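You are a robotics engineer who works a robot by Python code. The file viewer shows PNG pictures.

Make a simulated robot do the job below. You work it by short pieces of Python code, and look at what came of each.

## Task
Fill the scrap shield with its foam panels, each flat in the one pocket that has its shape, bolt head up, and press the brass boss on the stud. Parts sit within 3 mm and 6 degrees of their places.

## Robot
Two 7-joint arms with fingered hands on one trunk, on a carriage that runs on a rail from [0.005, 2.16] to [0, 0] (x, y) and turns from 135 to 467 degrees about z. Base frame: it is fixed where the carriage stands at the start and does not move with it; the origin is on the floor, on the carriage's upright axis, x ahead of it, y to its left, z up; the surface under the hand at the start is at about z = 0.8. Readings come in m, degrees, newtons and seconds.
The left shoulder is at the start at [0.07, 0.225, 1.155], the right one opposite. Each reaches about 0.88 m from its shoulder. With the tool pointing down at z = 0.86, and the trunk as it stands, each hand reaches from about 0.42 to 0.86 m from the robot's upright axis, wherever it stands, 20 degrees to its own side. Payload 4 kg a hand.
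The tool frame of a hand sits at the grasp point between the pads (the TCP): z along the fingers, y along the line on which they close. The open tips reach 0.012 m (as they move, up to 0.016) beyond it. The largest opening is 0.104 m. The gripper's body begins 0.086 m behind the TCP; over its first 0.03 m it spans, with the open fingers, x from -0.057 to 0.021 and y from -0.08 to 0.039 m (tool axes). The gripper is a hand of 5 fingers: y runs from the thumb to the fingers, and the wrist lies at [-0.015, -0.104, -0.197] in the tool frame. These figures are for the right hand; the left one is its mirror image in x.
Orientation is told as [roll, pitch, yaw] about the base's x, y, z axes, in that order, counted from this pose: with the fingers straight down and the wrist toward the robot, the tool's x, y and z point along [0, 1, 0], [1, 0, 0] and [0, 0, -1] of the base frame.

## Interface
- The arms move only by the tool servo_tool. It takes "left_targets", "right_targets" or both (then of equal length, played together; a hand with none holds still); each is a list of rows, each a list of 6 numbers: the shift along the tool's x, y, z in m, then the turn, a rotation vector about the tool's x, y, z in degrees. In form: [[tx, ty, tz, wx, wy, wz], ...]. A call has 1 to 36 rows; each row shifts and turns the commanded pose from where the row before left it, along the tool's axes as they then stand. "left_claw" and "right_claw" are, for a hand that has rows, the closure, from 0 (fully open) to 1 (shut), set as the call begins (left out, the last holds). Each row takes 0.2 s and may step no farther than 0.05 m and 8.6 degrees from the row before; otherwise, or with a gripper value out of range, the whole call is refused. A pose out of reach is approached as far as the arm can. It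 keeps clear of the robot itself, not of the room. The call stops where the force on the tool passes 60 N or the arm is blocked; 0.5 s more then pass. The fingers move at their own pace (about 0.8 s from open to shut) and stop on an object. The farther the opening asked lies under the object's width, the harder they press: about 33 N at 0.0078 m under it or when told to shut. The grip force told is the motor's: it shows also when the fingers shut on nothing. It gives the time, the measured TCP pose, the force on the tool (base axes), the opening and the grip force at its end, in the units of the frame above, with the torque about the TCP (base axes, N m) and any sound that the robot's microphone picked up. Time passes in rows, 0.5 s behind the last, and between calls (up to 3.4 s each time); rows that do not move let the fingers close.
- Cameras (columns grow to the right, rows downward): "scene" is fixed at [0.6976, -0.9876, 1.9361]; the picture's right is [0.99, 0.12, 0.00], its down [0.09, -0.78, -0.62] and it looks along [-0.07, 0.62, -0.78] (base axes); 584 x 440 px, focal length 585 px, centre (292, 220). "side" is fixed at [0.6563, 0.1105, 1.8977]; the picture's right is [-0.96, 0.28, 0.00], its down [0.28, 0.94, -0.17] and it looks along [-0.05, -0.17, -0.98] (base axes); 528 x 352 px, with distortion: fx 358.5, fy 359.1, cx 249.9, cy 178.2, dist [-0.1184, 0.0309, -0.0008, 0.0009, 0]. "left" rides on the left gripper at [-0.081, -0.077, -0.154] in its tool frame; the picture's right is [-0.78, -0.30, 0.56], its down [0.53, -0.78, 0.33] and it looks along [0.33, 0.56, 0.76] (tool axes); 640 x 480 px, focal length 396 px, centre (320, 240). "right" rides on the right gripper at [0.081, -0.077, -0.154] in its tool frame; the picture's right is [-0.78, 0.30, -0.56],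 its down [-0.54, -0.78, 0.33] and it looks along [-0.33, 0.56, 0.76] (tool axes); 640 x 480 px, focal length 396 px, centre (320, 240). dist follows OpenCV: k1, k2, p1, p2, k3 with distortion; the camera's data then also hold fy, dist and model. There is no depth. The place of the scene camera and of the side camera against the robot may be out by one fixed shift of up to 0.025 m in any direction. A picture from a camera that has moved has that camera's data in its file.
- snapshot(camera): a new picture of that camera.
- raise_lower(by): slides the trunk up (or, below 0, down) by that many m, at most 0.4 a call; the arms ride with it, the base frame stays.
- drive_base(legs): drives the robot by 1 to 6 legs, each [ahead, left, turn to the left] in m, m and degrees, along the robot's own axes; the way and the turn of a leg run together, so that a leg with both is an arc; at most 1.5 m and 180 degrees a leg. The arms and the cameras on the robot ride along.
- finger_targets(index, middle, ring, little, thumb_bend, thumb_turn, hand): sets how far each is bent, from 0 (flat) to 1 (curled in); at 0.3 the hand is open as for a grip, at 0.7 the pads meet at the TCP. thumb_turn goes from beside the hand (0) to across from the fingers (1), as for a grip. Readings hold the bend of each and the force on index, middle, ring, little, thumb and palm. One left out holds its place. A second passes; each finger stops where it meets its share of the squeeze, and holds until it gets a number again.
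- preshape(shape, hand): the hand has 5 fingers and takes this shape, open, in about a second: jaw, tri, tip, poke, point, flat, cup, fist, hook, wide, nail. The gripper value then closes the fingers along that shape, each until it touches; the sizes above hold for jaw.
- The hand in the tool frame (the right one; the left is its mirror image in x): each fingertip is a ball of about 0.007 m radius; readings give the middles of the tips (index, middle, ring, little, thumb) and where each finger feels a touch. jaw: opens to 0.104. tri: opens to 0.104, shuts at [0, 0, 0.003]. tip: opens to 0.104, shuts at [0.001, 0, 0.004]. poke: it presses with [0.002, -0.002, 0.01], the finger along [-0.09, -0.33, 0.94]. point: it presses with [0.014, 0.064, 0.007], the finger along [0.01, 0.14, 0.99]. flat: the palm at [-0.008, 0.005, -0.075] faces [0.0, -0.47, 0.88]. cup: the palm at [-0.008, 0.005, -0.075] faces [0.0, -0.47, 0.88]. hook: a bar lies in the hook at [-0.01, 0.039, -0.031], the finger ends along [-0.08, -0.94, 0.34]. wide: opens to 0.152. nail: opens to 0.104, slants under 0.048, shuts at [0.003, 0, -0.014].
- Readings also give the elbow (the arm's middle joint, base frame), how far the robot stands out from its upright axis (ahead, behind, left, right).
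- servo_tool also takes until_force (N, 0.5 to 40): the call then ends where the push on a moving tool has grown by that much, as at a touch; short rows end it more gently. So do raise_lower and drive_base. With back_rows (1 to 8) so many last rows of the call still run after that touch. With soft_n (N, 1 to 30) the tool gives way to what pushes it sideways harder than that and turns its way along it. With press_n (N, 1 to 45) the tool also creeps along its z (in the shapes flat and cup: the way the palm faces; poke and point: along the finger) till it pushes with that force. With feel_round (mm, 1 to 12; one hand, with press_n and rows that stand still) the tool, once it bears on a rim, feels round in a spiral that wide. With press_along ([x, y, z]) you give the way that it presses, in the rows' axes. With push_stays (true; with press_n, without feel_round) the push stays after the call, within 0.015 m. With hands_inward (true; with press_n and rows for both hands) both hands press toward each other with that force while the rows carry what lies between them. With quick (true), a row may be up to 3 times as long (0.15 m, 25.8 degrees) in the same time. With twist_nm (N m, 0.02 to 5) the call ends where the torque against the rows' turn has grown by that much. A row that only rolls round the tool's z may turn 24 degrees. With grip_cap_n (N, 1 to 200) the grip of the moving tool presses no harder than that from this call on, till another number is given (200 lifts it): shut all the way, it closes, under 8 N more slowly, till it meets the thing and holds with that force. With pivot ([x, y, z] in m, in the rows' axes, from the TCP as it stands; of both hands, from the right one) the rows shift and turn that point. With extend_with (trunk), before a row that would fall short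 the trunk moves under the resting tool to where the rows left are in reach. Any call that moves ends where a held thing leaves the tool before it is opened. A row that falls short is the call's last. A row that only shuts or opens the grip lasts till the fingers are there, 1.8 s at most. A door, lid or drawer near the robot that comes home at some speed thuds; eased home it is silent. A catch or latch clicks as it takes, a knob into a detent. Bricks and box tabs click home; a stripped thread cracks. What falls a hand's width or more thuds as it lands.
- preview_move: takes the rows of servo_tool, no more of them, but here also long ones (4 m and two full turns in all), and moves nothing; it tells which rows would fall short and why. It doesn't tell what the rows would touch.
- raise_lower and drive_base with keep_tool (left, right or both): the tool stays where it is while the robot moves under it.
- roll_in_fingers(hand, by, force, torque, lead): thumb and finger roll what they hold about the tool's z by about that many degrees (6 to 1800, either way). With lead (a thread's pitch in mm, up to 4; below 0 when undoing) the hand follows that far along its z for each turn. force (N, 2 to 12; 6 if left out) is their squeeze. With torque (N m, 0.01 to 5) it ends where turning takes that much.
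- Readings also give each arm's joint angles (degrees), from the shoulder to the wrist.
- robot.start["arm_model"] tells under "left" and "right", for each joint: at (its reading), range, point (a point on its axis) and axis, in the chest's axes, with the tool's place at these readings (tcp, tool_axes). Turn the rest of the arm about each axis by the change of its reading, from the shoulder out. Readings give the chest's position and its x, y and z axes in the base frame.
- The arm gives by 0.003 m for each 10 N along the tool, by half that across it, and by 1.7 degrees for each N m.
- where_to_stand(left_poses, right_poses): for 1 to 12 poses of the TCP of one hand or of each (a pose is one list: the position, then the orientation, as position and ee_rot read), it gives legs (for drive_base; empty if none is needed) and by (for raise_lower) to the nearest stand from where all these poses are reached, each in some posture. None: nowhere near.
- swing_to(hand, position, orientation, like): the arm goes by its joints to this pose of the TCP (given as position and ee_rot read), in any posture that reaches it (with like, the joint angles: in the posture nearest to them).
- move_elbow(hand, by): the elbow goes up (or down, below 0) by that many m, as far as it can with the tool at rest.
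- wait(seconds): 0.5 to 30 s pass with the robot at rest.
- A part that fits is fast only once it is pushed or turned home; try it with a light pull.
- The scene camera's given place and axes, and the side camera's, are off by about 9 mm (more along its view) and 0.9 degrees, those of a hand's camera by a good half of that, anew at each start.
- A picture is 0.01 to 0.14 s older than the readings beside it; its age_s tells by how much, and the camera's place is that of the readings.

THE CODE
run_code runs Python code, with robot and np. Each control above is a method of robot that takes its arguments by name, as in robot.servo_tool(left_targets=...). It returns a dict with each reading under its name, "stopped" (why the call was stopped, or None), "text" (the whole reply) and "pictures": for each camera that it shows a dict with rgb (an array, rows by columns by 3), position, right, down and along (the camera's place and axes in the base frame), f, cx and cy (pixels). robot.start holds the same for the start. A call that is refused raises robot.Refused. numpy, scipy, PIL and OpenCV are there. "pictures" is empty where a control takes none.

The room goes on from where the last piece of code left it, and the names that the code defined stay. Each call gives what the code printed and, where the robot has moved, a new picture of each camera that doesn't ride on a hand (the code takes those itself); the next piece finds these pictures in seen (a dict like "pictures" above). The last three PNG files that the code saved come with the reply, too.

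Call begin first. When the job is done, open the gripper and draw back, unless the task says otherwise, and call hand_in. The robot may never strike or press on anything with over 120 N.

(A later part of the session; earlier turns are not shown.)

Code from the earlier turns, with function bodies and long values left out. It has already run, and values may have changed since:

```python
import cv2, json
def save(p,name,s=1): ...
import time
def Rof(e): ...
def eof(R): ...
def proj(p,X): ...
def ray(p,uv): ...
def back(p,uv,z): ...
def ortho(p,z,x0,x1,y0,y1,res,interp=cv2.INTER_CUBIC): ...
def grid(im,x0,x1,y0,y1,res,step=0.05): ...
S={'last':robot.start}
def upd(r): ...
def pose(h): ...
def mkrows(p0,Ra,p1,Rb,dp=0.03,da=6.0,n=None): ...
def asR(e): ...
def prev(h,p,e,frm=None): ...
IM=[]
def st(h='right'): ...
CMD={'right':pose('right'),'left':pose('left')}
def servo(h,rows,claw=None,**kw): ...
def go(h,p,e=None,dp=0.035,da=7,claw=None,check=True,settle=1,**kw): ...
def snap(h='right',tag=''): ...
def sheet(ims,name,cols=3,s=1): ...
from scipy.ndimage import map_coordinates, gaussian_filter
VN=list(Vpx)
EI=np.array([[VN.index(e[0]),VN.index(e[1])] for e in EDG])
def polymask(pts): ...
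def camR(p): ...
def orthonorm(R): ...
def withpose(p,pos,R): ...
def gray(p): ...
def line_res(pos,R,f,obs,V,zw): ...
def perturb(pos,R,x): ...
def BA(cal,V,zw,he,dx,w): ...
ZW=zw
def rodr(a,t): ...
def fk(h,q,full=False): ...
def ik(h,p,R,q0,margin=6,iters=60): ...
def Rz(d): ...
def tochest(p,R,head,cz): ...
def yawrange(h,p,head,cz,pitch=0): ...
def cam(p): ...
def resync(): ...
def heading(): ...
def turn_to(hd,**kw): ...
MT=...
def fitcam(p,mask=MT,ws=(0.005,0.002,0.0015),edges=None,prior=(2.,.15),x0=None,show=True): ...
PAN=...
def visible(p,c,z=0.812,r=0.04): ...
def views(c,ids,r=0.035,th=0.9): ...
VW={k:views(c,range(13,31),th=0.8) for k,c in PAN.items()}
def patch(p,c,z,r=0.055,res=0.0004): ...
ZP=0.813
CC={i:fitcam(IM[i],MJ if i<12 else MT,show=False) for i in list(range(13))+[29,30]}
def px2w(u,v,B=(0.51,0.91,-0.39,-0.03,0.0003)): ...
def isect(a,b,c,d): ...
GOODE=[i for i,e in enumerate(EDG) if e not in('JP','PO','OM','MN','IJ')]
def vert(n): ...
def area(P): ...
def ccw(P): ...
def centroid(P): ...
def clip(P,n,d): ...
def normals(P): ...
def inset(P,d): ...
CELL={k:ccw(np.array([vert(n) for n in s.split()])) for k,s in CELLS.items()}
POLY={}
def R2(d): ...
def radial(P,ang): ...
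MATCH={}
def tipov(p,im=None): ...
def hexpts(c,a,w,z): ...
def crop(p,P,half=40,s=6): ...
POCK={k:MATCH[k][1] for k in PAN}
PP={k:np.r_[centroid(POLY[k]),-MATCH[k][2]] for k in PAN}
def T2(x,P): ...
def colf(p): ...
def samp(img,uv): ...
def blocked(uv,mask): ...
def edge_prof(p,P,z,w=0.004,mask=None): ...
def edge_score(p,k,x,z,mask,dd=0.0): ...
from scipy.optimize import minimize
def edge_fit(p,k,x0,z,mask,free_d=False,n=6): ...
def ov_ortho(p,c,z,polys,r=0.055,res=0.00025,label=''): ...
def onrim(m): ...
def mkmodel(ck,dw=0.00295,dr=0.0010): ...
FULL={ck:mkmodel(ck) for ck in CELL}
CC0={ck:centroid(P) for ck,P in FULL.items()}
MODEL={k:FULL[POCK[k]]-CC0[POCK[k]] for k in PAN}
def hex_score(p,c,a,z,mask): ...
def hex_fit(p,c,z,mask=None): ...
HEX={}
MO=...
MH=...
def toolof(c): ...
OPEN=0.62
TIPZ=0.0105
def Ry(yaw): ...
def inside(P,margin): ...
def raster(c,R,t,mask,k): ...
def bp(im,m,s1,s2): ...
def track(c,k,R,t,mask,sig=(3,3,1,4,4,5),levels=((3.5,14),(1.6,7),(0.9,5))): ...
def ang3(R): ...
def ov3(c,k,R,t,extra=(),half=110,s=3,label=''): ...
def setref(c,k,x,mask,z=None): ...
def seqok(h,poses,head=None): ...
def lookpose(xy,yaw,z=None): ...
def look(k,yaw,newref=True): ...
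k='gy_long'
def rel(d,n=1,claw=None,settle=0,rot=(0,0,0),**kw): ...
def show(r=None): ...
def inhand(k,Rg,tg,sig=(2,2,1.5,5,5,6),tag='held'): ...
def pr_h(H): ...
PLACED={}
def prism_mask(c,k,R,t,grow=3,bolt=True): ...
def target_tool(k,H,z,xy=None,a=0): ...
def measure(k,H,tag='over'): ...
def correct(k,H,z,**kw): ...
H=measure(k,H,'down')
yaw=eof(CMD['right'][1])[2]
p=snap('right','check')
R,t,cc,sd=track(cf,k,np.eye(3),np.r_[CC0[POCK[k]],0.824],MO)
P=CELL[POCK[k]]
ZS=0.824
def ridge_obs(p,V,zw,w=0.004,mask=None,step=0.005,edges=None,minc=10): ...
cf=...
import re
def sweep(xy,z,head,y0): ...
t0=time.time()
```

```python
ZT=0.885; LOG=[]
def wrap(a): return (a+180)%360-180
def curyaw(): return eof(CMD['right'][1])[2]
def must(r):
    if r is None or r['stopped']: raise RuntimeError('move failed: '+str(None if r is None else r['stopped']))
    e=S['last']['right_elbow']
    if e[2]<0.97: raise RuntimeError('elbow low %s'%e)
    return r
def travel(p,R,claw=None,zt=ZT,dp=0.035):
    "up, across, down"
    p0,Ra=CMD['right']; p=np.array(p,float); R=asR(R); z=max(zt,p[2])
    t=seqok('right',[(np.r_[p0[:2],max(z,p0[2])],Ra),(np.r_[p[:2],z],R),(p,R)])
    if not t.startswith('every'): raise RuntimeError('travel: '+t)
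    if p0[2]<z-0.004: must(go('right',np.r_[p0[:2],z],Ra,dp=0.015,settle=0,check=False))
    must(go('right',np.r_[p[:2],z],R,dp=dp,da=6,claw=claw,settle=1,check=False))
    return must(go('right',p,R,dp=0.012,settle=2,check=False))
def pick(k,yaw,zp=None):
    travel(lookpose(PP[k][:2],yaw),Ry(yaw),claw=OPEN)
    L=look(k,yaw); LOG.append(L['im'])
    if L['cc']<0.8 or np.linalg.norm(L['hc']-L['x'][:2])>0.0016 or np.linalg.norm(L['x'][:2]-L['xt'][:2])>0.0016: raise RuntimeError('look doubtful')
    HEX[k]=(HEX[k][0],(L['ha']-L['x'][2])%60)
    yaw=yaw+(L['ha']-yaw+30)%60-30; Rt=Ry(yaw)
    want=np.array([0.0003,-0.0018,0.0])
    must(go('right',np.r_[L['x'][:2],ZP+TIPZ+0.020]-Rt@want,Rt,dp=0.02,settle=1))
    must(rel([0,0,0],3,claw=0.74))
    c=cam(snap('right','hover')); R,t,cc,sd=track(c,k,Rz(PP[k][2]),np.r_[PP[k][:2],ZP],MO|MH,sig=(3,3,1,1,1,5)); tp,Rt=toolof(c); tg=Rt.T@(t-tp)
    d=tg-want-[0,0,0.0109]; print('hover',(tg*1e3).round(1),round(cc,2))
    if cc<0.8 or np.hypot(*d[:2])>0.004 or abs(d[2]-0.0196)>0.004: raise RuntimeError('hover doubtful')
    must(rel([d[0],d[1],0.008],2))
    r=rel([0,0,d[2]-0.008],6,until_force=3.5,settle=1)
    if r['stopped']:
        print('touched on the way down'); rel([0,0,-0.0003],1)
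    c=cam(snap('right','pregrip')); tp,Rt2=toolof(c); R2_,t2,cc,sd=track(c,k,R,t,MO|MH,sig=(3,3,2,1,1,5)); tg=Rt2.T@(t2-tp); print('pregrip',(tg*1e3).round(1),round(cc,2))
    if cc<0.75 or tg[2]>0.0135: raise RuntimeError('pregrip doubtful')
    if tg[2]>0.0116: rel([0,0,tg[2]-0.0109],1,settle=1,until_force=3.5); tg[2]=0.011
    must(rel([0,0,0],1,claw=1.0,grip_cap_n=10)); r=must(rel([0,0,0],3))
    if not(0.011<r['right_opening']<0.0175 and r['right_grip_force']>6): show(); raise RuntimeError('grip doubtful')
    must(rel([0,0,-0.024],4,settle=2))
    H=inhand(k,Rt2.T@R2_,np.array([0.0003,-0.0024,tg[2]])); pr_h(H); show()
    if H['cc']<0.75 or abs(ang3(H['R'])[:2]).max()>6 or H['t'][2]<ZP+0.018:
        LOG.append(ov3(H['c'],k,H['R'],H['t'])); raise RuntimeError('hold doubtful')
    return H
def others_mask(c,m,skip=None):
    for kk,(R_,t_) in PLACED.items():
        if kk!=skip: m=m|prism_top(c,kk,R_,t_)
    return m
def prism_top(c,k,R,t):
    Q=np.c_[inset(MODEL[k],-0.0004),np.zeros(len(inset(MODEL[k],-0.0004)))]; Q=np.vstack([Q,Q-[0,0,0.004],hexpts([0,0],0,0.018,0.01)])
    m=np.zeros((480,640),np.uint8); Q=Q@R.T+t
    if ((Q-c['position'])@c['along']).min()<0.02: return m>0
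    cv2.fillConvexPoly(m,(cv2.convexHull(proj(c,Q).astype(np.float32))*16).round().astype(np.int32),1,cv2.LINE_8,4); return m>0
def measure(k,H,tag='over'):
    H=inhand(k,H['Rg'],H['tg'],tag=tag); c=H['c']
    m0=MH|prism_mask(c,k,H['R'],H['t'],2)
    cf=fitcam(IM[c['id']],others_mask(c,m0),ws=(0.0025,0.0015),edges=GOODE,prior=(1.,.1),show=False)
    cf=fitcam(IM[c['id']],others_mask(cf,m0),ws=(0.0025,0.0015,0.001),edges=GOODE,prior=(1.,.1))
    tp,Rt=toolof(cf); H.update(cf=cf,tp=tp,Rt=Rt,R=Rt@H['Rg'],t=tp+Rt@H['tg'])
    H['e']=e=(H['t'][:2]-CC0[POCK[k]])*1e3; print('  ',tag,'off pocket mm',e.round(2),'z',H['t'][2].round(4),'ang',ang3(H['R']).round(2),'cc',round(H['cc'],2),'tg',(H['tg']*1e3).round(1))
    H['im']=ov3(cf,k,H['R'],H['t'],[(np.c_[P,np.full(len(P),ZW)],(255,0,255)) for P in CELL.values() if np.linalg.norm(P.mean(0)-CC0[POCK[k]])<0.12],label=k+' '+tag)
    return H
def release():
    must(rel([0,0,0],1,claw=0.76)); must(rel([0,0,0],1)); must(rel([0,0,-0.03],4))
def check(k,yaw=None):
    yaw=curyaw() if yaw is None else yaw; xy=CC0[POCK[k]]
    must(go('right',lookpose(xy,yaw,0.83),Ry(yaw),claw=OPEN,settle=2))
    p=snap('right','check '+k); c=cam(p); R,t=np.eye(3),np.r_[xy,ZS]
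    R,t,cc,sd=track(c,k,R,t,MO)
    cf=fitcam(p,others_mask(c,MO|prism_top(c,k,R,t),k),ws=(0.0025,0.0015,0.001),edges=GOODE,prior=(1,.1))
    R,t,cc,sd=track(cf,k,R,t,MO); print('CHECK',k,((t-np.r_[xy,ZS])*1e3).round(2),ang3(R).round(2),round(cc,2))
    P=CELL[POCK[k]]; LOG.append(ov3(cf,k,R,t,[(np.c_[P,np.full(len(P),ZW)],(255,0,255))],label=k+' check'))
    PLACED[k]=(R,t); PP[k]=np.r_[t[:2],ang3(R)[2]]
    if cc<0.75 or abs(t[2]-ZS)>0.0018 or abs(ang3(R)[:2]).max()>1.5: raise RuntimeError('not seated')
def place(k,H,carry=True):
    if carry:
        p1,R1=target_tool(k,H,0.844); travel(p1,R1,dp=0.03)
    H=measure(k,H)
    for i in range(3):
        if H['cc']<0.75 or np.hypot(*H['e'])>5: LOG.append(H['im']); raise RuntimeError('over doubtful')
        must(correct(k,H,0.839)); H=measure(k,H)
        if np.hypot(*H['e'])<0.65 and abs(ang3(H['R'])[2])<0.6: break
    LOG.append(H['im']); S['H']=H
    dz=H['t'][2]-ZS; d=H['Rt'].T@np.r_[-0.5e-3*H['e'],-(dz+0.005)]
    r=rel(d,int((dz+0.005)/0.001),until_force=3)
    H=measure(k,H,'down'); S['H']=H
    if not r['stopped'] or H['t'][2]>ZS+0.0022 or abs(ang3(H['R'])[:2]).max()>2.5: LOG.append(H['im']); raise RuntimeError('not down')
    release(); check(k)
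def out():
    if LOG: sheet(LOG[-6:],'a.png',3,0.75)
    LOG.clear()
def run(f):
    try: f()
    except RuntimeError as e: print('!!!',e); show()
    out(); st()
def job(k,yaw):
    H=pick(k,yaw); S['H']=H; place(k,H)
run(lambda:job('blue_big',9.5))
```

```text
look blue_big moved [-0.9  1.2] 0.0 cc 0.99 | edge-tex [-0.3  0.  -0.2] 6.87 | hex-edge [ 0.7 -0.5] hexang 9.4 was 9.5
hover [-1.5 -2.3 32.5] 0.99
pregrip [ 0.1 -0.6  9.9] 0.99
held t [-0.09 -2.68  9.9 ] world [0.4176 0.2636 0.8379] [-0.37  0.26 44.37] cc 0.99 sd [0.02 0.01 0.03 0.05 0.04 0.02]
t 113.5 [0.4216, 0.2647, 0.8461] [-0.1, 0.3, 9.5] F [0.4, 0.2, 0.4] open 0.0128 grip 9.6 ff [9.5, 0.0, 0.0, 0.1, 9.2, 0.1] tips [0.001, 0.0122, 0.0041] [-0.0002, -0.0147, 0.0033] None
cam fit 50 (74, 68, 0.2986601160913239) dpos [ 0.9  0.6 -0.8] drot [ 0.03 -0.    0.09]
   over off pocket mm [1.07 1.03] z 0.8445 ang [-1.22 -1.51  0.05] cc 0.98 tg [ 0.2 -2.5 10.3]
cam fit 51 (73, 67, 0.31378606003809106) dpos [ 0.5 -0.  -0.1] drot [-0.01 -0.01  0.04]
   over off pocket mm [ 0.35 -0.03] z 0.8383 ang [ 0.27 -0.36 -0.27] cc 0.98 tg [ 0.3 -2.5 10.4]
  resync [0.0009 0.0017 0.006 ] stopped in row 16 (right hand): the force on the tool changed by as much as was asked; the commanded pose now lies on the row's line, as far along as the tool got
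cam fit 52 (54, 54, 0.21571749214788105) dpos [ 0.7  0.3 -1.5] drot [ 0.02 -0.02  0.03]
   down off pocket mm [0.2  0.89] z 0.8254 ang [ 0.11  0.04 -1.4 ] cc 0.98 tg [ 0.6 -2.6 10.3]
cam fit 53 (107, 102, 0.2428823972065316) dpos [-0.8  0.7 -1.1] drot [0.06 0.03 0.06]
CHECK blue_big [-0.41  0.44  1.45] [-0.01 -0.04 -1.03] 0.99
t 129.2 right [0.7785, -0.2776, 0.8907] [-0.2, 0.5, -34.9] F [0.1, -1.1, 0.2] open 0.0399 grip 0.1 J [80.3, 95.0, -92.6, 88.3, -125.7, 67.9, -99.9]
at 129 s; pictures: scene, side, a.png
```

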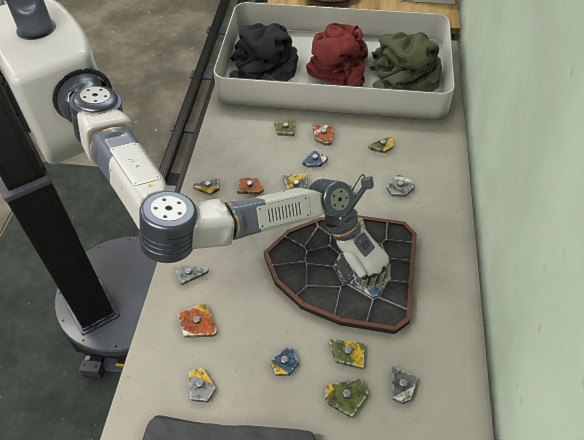

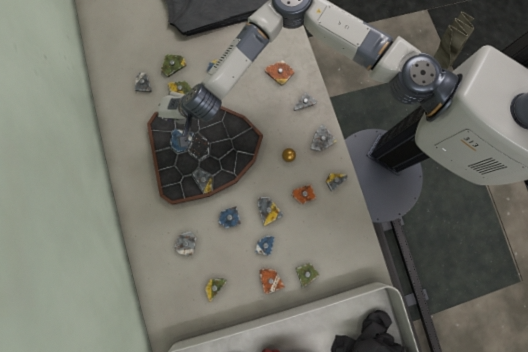

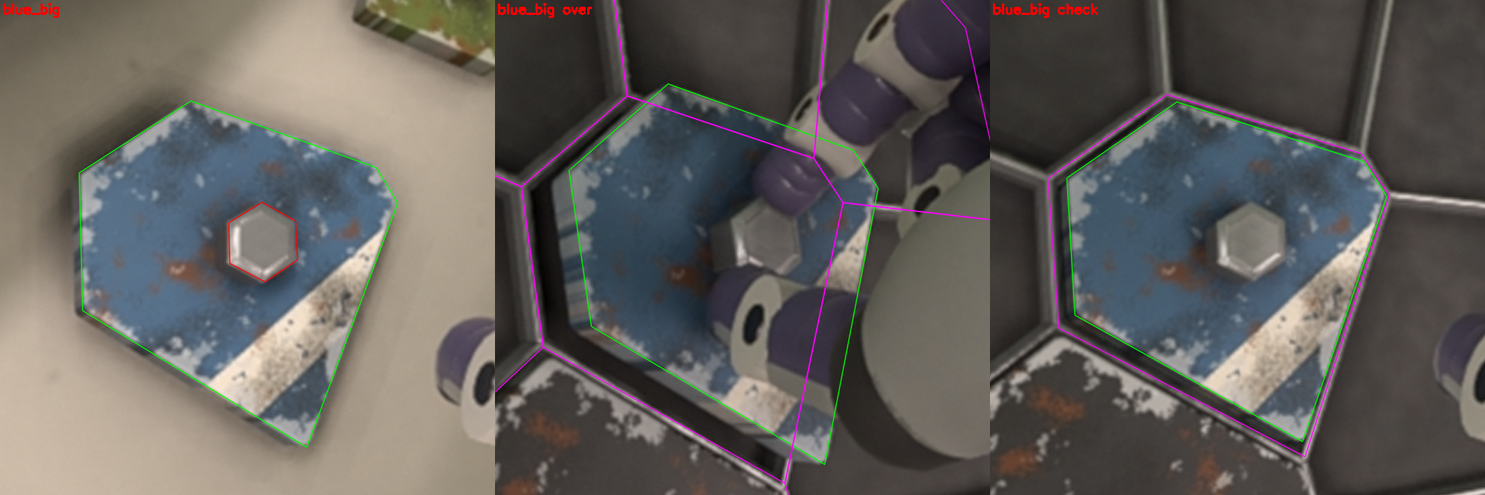

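```python
def options(k,head=None,lo=-125,hi=80,plo=-125,phi=60):
    ha=(HEX[k][1]+PP[k][2])%60; rot=wrap(-PP[k][2]); c=CC0[POCK[k]]; xy=PP[k][:2]; res=[]
    for yaw in np.arange(ha-180,180,60):
        py=wrap(yaw+rot)
        if not(lo<=yaw<=hi and plo<=py<=phi): continue
        t=seqok('right',[(np.r_[lookpose(xy,yaw)[:2],ZT],Ry(yaw)),(lookpose(xy,yaw),Ry(yaw)),(np.r_[xy,0.822],Ry(yaw)),(np.r_[xy,ZT],Ry(yaw)),(np.r_[c,ZT],Ry(py)),(np.r_[c,0.832],Ry(py)),(lookpose(c,py,0.83),Ry(py))],head)
        res.append((round(float(yaw)),round(float(py)),'OK' if t.startswith('every') else t[28:90]))
    return res
must(go('right',[0.68,-0.12,0.90],Ry(-15)))
for k in PAN:
    if k in PLACED or PP[k][1]<-0.2: continue
    print(k,POCK[k],PP[k][:2].round(3),round(wrap(-PP[k][2])),options(k))
```

```text
grey_big B3 [ 0.354 -0.123] -97 [(26, -71, ' row 2, 3, 4, 5, 6, 7, 8, 9 (row 2: joint 4 at its end (1 is a')]
gy_near M4 [0.358 0.016] 44 [(-70, -26, ' row 3, 4, 5 (row 3: joint 4, 6 at its end (1 is at the should'), (-10, 34, ' row 2, 3, 4, 5, 6, 7, 8 (row 2: joint 4 at its end (1 is at t')]
orange_sm T2 [0.466 0.03 ] 175 []
gy_mid R2 [0.587 0.047] -108 [(35, -74, 'OK')]
blue_mid T3 [0.708 0.034] 179 [(-121, 58, ' row 12, 13, 14, 15 (row 12: joint 7 at its end (1 is at the s'), (59, -122, ' row 8, 9, 10, 11, 12, 13, 14 (row 8: joint 1, 5 at its end (1')]
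grey_hex M1 [0.857 0.074] 59 [(-78, -19, ' row 5, 6 (row 5: the arm is stretched; short by 0.058 m and 0'), (-18, 41, ' row 8, 9, 10 (row 8: joint 7 at its end (1 is at the shoulder')]
blue_white T1 [0.627 0.146] 117 [(-105, 13, 'OK')]
green_far L3 [0.808 0.225] -23 [(-89, -113, ' row 3, 4, 5, 6, 7 (row 3: the arm is stretched; short by 0.04'), (-29, -53, 'OK'), (31, 7, 'OK')]
orange_white T5 [0.641 0.25 ] 73 [(-83, -10, 'OK'), (-23, 50, ' row 10, 11, 12, 13 (row 10: joint 7 at its end (1 is at the s')]
green_sq T4 [0.531 0.265] -112 [(16, -97, 'OK'), (76, -37, 'OK')]
at 131 s; pictures: scene, side
```

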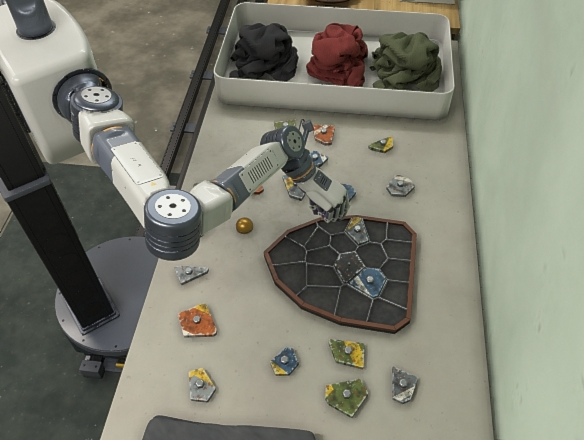

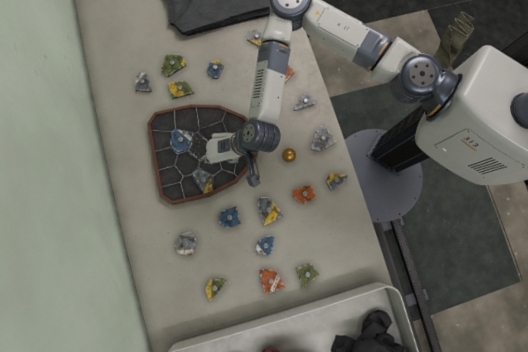

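```python
def check(k,yaw=None):
    yaw=curyaw() if yaw is None else yaw; xy=CC0[POCK[k]]
    must(go('right',lookpose(xy,yaw,0.83),Ry(yaw),claw=OPEN,settle=2))
    p=snap('right','check '+k); c=cam(p); R,t=np.eye(3),np.r_[xy,ZS]
    R,t,cc,sd=track(c,k,R,t,MO)
    cf=fitcam(p,others_mask(c,MO|prism_top(c,k,R,t),k),ws=(0.0025,0.0015,0.001),edges=GOODE,prior=(1,.1))
    R,t,cc,sd=track(cf,k,R,t,MO); print('CHECK',k,((t-np.r_[xy,ZS])*1e3).round(2),ang3(R).round(2),round(cc,2))
    P=CELL[POCK[k]]; LOG.append(ov3(cf,k,R,t,[(np.c_[P,np.full(len(P),ZW)],(255,0,255))],label=k+' check'))
    PLACED[k]=(R,t); PP[k]=np.r_[t[:2],ang3(R)[2]]
    if cc<0.75 or abs(t[2]-ZS)>0.0025 or abs(ang3(R)[:2]).max()>1.2: raise RuntimeError('not seated')
def two():
    job('green_far',30.5); job('gy_mid',35)
run(two)
```

```text
look green_far moved [-0.  -1.4] 0.0 cc 0.98 | edge-tex [0.2 0.  0.2] 6.72 | hex-edge [ 0.8 -0.2] hexang 31.1 was 30.6
hover [ 0.6 -0.1 31.7] 0.99
pregrip [-1.  -1.1 11.2] 0.99
held t [-1.08 -1.83 10.94] world [0.809  0.223  0.8372] [-0.17 -0.74 26.13] cc 0.99 sd [0.05 0.01 0.08 0.12 0.11 0.04]
t 143.6 [0.811, 0.224, 0.8485] [0.0, 0.3, 31.2] F [-0.5, 0.0, -0.3] open 0.0116 grip 10.0 ff [10.0, 0.0, 0.0, 0.0, 9.6, 0.1] tips [0.0006, 0.0134, 0.0042] [0.0, -0.0144, 0.0028] None
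cam fit 58 (32, 32, 0.14898079267081094) dpos [-0.6  0.8 -0.1] drot [0.03 0.03 0.03]
   over off pocket mm [-1.59  0.45] z 0.8463 ang [ 0.86  0.43 -1.24] cc 0.99 tg [-0.7 -1.6 10.9]
cam fit 59 (26, 26, 0.14362279222476287) dpos [-1.5  0.2  0.2] drot [-0.    0.04 -0.02]
   over off pocket mm [1.09 0.12] z 0.8388 ang [-0.05 -0.15 -0.22] cc 0.99 tg [-0.7 -1.6 10.9]
cam fit 60 (25, 25, 0.16267832415493527) dpos [-1.5  0.5 -1.1] drot [ 0.03  0.09 -0.  ]
   over off pocket mm [-0.4   0.13] z 0.8393 ang [-0.09 -0.06  0.2 ] cc 0.99 tg [-0.7 -1.6 10.8]
  resync [-0.0014 -0.0005  0.007 ] stopped in row 17 (right hand): the force on the tool changed by as much as was asked; the commanded pose now lies on the row's line, as far along as the tool got
cam fit 61 (16, 16, 0.28932477516077587) dpos [-0.4  0.9 -0.2] drot [0.03 0.02 0.03]
   down off pocket mm [-0.18  0.52] z 0.8248 ang [0.47 0.13 0.11] cc 0.99 tg [-0.6 -1.8 10.7]
cam fit 62 (82, 82, 0.16564460291361147) dpos [-0.7  0.1 -1.2] drot [0.01 0.08 0.05]
CHECK green_far [-0.01  0.09  0.89] [0.06 0.06 0.66] 0.99
look gy_mid moved [-1.  -1.8] 0.1 cc 0.94 | edge-tex [-0.  -0.1 -0. ] 6.57 | hex-edge [0.7 0.3] hexang 32.1 was 34.7
hover [ 0.5 -0.8 32.3] 0.99
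pregrip [-0.1 -3.8 10.8] 0.99
held t [-0.03 -4.41 11.39] world [0.5862 0.0446 0.8367] [ -0.8    0.15 108.88] cc 0.99 sd [0.02 0.01 0.03 0.03 0.04 0.01]
t 169.8 [0.5898, 0.0471, 0.8463] [0.1, 0.2, 32.3] F [-0.1, 0.4, 0.0] open 0.0124 grip 10.0 ff [9.7, 0.0, 0.1, 0.1, 9.1, 0.0] tips [0.001, 0.0095, 0.0038] [0.0003, -0.0173, 0.0024] None
cam fit 67 (78, 77, 0.32483204692604517) dpos [ 0.7 -0.5 -0.9] drot [-0.01 -0.01  0.07]
   over off pocket mm [ 0.27 -1.99] z 0.8438 ang [ 0.76  0.23 -0.63] cc 0.96 tg [-0.1 -3.9 12. ]
cam fit 68 (79, 73, 0.35056278382644235) dpos [ 0.8 -0.6 -0.8] drot [-0.01 -0.01  0.08]
   over off pocket mm [0.75 0.13] z 0.8391 ang [-0.45  0.07 -0.11] cc 0.96 tg [-0.1 -3.9 12.1]
cam fit 69 (80, 78, 0.3532656592462173) dpos [-0.1 -0.8 -0.7] drot [-0.02  0.01  0.04]
   over off pocket mm [-0.54  0.14] z 0.8391 ang [ 0.23  0.1  -0.11] cc 0.96 tg [-0.1 -3.9 12. ]
  resync [0.0006 0.0003 0.0059] stopped in row 19 (right hand): the force on the tool changed by as much as was asked; the commanded pose now lies on the row's line, as far along as the tool got
cam fit 70 (48, 48, 0.025238702347517412) dpos [ 0.6 -0.8 -0. ] drot [-0.03 -0.03 -0.01]
   down off pocket mm [0.72 0.18] z 0.8241 ang [-0.03  0.12 -0.22] cc 0.96 tg [-0.1 -3.8 12. ]
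cam fit 71 (74, 69, 0.29684469738328817) dpos [ 1.3 -1.1 -0.5] drot [-0.03 -0.04  0.02]
CHECK gy_mid [0.81 0.16 0.15] [ 0.03  0.07 -0.33] 0.99
t 186.2 right [0.6496, -0.3142, 0.8897] [-0.3, 0.0, -75.7] F [0.1, -0.5, 0.0] open 0.0384 grip 0.1 J [63.5, 104.4, -80.7, 107.1, -120.1, 92.6, -56.1]
at 186 s; pictures: scene, side, a.png
```

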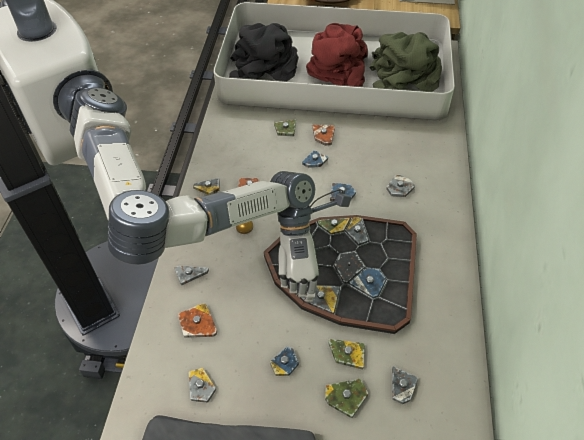

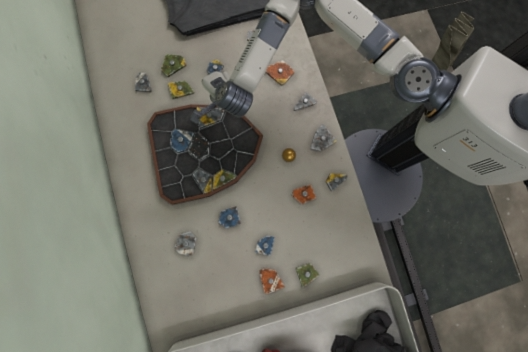

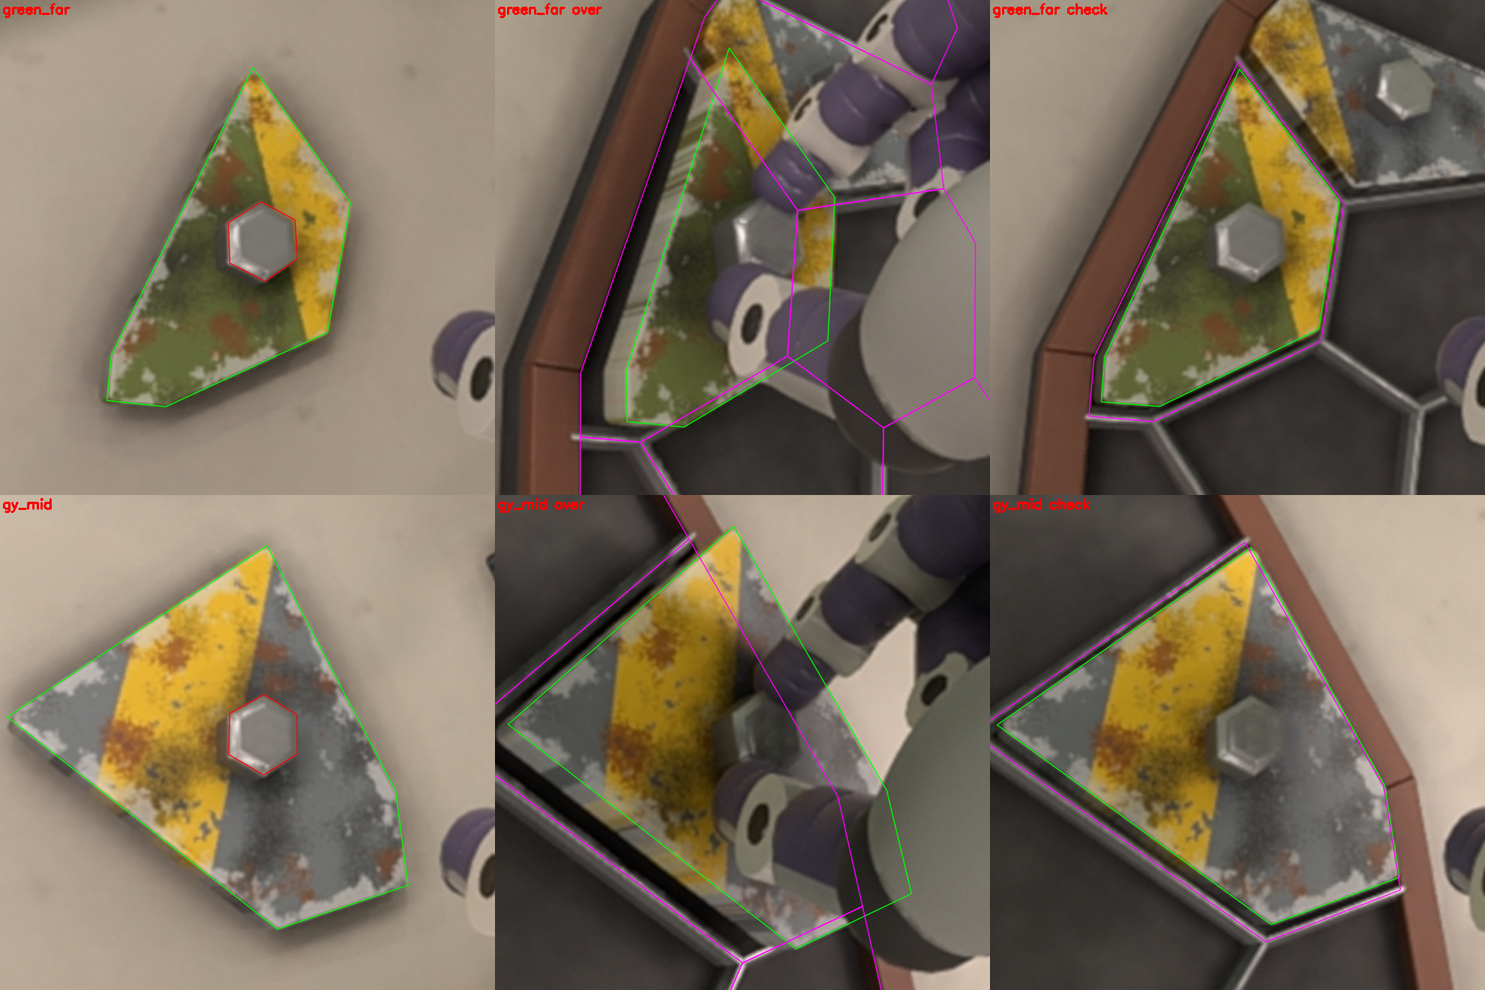

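```python
print('wall',back(cam(IM[3]),np.array([[220,0.],[410,163]]),0.801),back(cam(IM[25]),np.array([[(1222-1024)/.8,2.],[(1340-1024)/.8,130/.8]]),0.801))
print('bin foot',back(cam(IM[23]),np.array([[5,195.],[470,3]]),0.801))
def tri(ps,uvs):
    A=np.zeros((3,3));b=np.zeros(3)
    for p,uv in zip(ps,uvs):
        d=ray(p,np.array(uv,float)); d/=np.linalg.norm(d); M=np.eye(3)-np.outer(d,d); A+=M;b+=M@p['position']
    return np.linalg.solve(A,b)
for z in (0.87,0.89,0.91): print('bin rim if z',z,back(cam(IM[23]),np.array([[5,116.],[310,3]]),z)[:,:2].round(3).tolist(),back(cam(IM[24]),np.array([[5,108.],[170,3]]),z)[:,:2].round(3).tolist(),back(cam(IM[25]),np.array([[5,68.],[110,3]]),z)[:,:2].round(3).tolist())
def stage(k,H,xy,yaw):
    "set the held panel down on the table at xy with the hand at that yaw"
    a=wrap(ang3(H['R'])[2]+yaw-curyaw())
    p1,R1=target_tool(k,H,ZP+0.012,np.array(xy),a); travel(p1,R1,dp=0.03)
    H=inhand(k,H['Rg'],H['tg']); pr_h(H); S['H']=H
    if H['cc']<0.75: raise RuntimeError('lost')
    tp,Rt=toolof(H['c']); r=rel(Rt.T@np.array([0,0,-0.018]),12,until_force=3)
    H=inhand(k,H['Rg'],H['tg']); pr_h(H)
    if not r['stopped'] or abs(H['t'][2]-ZP)>0.003: raise RuntimeError('not on table')
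    PP[k]=np.r_[H['t'][:2],ang3(H['R'])[2]]; release(); print('staged',k,PP[k].round(3),'hex',round((HEX[k][1]+PP[k][2])%60,1))
def nearhex(k,yaw):
    ha=(HEX[k][1]+PP[k][2])%60; return yaw+(ha-yaw+30)%60-30
```

```text
wall [[ 1.04528875 -0.05654091  0.801     ]
 [ 1.045032   -0.34446727  0.801     ]] [[1.05010017 0.36350113 0.801     ]
 [1.0498884  0.13097603 0.801     ]]
bin foot [[0.43314878 0.3477084  0.801     ]
 [0.97862646 0.28539641 0.801     ]]
bin rim if z 0.87 [[0.459, 0.362], [0.681, 0.345]] [[0.607, 0.362], [0.742, 0.369]] [[0.789, 0.371], [0.87, 0.378]]
bin rim if z 0.89 [[0.458, 0.353], [0.662, 0.338]] [[0.6, 0.352], [0.724, 0.359]] [[0.781, 0.359], [0.855, 0.366]]
bin rim if z 0.91 [[0.456, 0.344], [0.642, 0.33]] [[0.593, 0.342], [0.705, 0.348]] [[0.772, 0.348], [0.839, 0.354]]
at 186 s; pictures: none, as the robot has not moved
```

```python
must(go('right',[0.62,-0.1,0.91],Ry(-20)))
run(lambda:job('green_sq',16))
```

```text
look green_sq moved [-0.9 -0.5] 0.1 cc 0.98 | edge-tex [0.1 0.1 0.3] 4.59 | hex-edge [ 0.7 -1.4] hexang 14.2 was 16.0
hover [-0.4 -1.1 31.9] 0.98
pregrip [ 0.7 -2.8  9.6] 0.98
  resync [-0.0009  0.0004 -0.0061] stopped in row 5 (right hand): the held thing left the tool; the commanded pose is now the measured one
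!!! move failed: stopped in row 5 (right hand): the held thing left the tool; the commanded pose is now the measured one
t 200.6 [0.5317, 0.2649, 0.8404] [0.0, 0.0, 14.4] F [-0.3, 0.7, 0.2] open 0.0004 grip 0.0 ff [0.0, 0.1, 0.1, 0.0, 0.0, 0.1] tips [0.0011, 0.0058, 0.0043] [-0.0003, -0.0089, 0.0034] stopped in row 5 (right hand): the held thing left the tool; the commanded pose is now the measured one
t 200.6 right [0.5317, 0.2649, 0.8404] [0.0, 0.0, 14.4] F [-0.3, 0.7, 0.2] open 0.0004 grip 0.0 J [68.0, 35.2, -82.1, 104.6, -145.5, 92.4, -86.0]
at 201 s; pictures: scene, side, a.png
```

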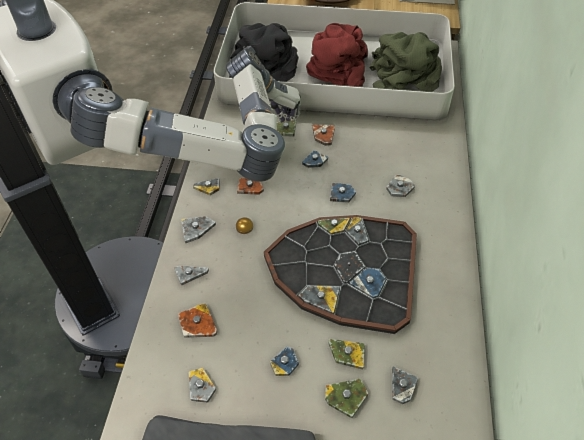

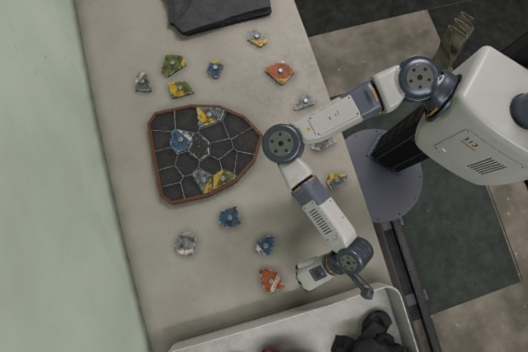

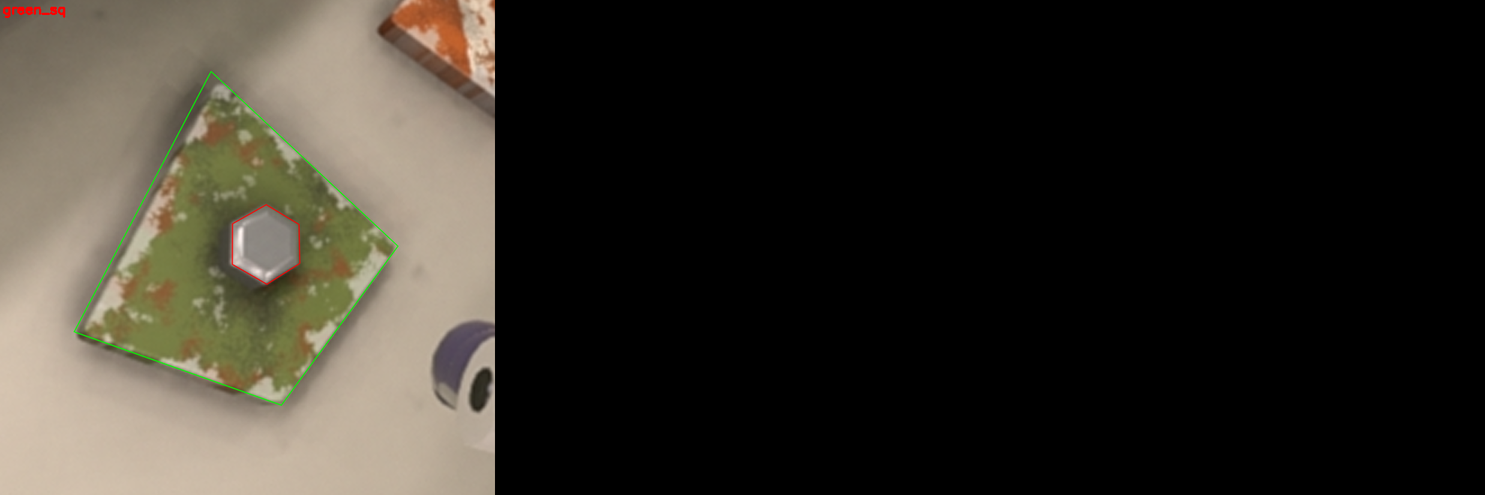

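```python
k='green_sq'
p0=snap('right','after slip')
must(rel([0,0,-0.02],2)); must(go('right',lookpose(PP[k][:2],14),Ry(14),claw=OPEN,settle=2))
L=look(k,14,newref=False)
pg=[p for p in IM if p['tag']=='pregrip'][-1]
ims=[crop(cam(p),np.r_[PP[k][:2],ZP],90,3)[0] for p in (pg,p0)]+[L['im']]
sheet(ims,'a.png',3,0.9)
print([None if e is None else round(1e3*e[0][e[1].mean(0).argmax()],1).item() for e in edge_prof(L['c'],T2(L['x'],MODEL[k]),ZP,0.0025,MO)])
```

```text
look green_sq moved [0.9 0.3] -0.3 cc 0.99 | edge-tex [ 0.  -0.1 -0.1] 4.84 | hex-edge [ 0.8 -1.3] hexang 14.1 was 13.9
[-0.2, -1.7, -0.1, -0.2]
at 204 s; pictures: scene, side, a.png
```

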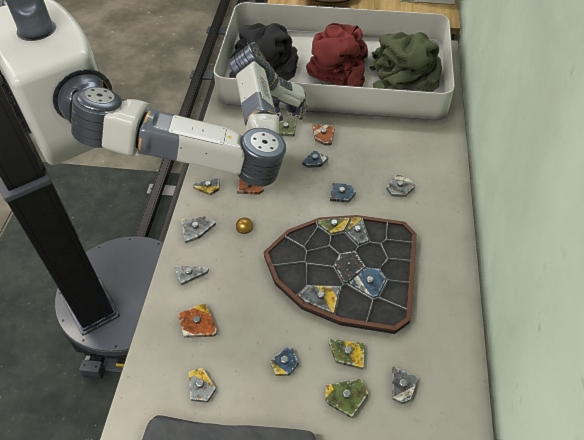

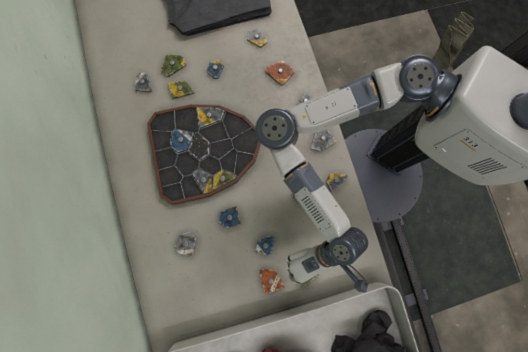

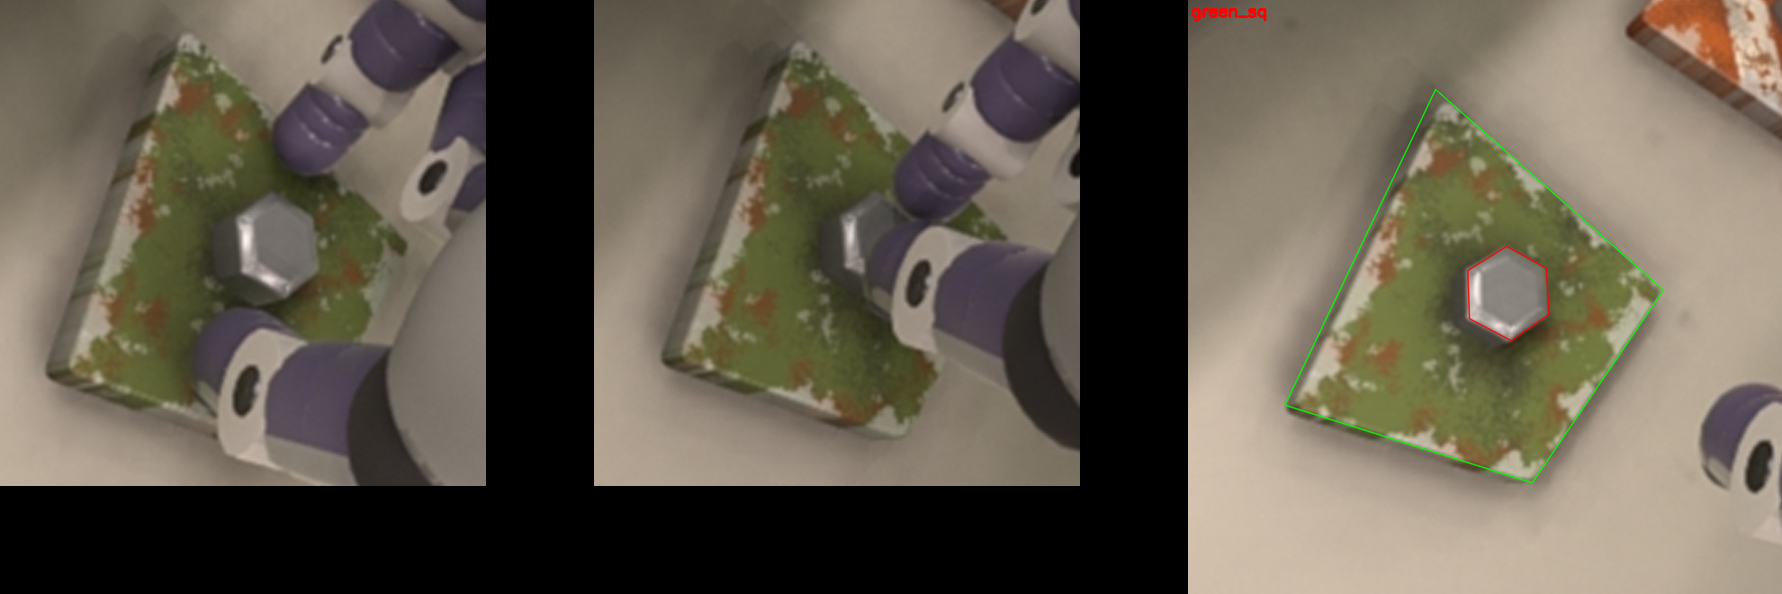

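```python
c=L['c']; x=L['x']
print(MODEL[k]*1e3, CELL['T4'])
im=ov_ortho(c,x,ZP,[(T2(x,MODEL[k]),(0,255,0))],0.05,0.0001); save(im,'a.png')
im=ov_ortho(CC[3],CC0['T4'],ZW,[(FULL['T4'],(0,255,0)),(CELL['T4'],(255,0,255))],0.06,0.0002)
im2=ov_ortho(CC[6],CC0['T4'],ZW,[(FULL['T4'],(0,255,0)),(CELL['T4'],(255,0,255))],0.06,0.0002)
sheet([im,im2],'b.png',2)
```

```text
[[-36.19553601 -14.67280159]
 [ 24.03350351 -36.7363663 ]
 [ 27.23990708  28.5730117 ]
 [-19.78549975  29.6295925 ]] [[ 0.80943411 -0.2783119 ]
 [ 0.87428983 -0.30207035]
 [ 0.87780904 -0.23038946]
 [ 0.82760288 -0.22926141]]
at 204 s; pictures: a.png, b.png
```

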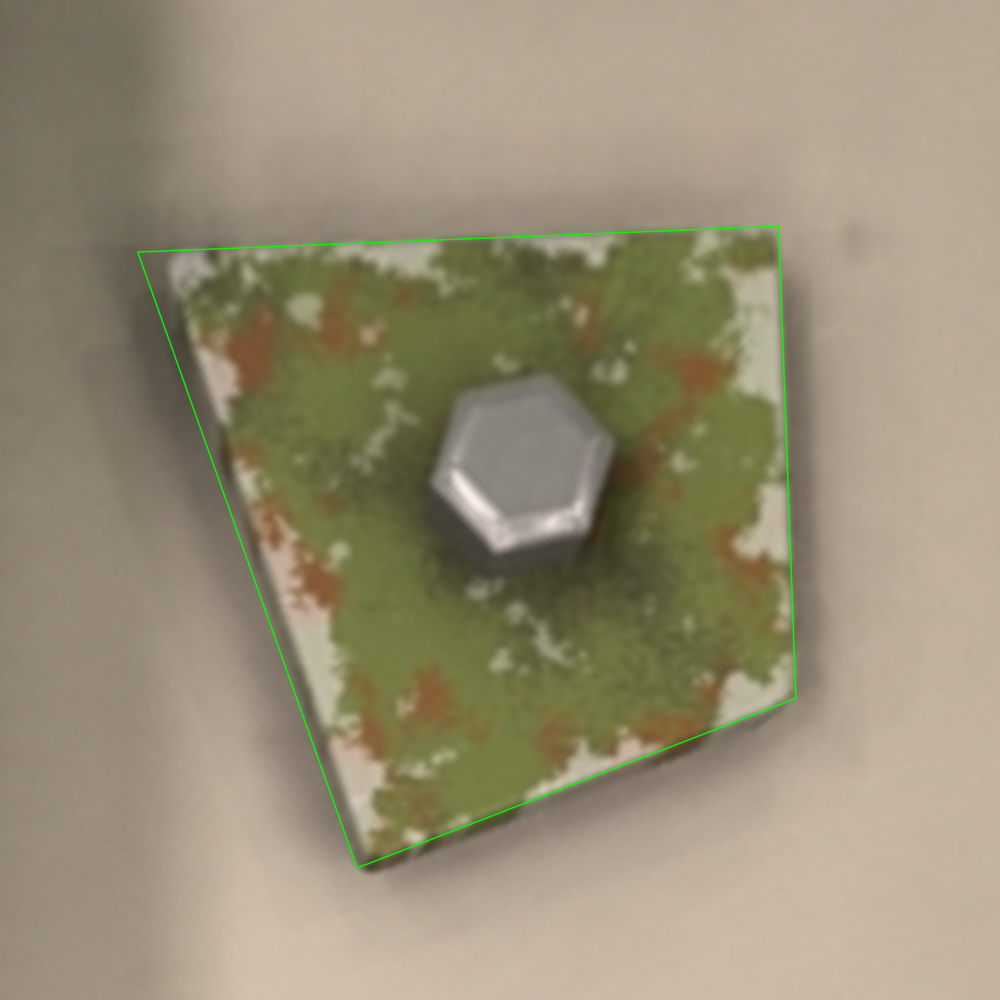

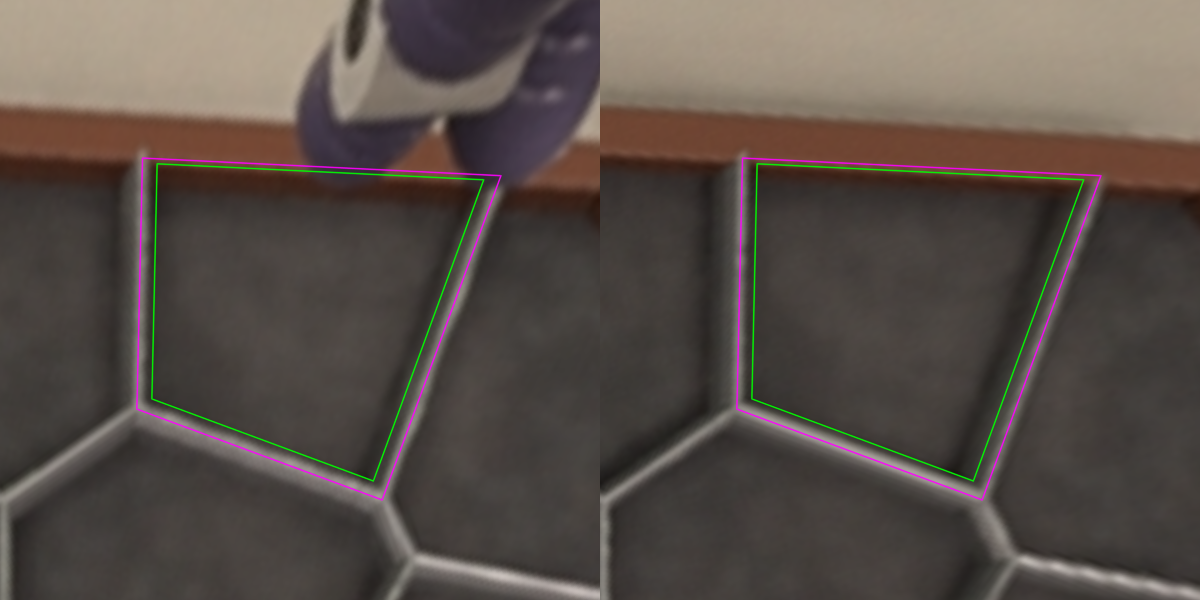

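```python
def hex_sc2(c,R,t,o,a,w,h,mask,ch=0.0016):
    sc=0
    for ww,zz,wt in ((w,h-ch,1),(w-2*ch,h,0.7)):
        P=hexpts(o,a,ww,zz); N=normals(P[:,:2]); s=np.linspace(.12,.88,9)
        Q=P[:,None]+s[None,:,None]*(np.roll(P,-1,0)-P)[:,None]; n=np.c_[N,np.zeros(6)][:,None]
        u1=proj(c,(Q+n*0.0004)@R.T+t);u2=proj(c,(Q-n*0.0004)@R.T+t)
        sc+=wt*np.sqrt(np.linalg.norm(samp(colf(c),u1)-samp(colf(c),u2),axis=-1)).mean()
    return sc
ims=[]
for kk,ids in (('gy_long',None),('blue_big',None),('green_far',None),('gy_mid',None),('green_sq',None)):
    i0=[p['id'] for p in IM if p['tag']=='look '+kk][0]; c0=cam(IM[i0]); c1=cam(IM[i0+1])
    x0=np.r_[centroid(POLY[kk]),-MATCH[kk][2]]; vs=[]
    for c,m in ((c0,MO),(c1,MO|MH),(cam(IM[VW[kk][0]]),MT)):
        R,t,cc,sd=track(c,kk,Rz(x0[2]),np.r_[x0[:2],ZP],m,sig=(4,4,2,.3,.3,4),levels=((6,20),(3.5,14),(1.6,7),(0.9,5))); vs.append((c,R,t))
    f=lambda v:-sum(hex_sc2(c,R,t,v[:2]*1e-3,v[2]*4,v[3]*1e-3,v[4]*1e-3,None) for c,R,t in vs)
    best=min((minimize(f,np.array([0,0,HEX[kk][1]/4,15.5,h]),method='Nelder-Mead',options=dict(initial_simplex=np.array([0,0,HEX[kk][1]/4,15.5,h])+np.vstack([np.zeros(5),0.7*np.eye(5)]))) for h in (9,11,13)),key=lambda s:s.fun)
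    print(kk,best.x.round(2)); v=best.x
    for c,R,t in vs:
        im,draw=crop(c,t+[0,0,0.006],28,5); draw(hexpts(v[:2]*1e-3,v[2]*4,v[3]*1e-3,v[4]*1e-3-0.0016)@R.T+t); draw(hexpts(v[:2]*1e-3,v[2]*4,v[3]*1e-3,0)@R.T+t,(255,0,0)); ims.append(im)
sheet(ims,'a.png',6)
```

```text
gy_long [ 0.21 -0.08 13.76 15.75 11.14]
blue_big [ 0.06 -0.41  6.98 15.57 11.19]
green_far [ 0.44 -0.23  1.7  16.02 11.13]
gy_mid [ 0.13 -0.22 10.97 15.74 11.34]
green_sq [-1.37  0.02  5.55 15.48 10.69]
at 204 s; pictures: a.png
```

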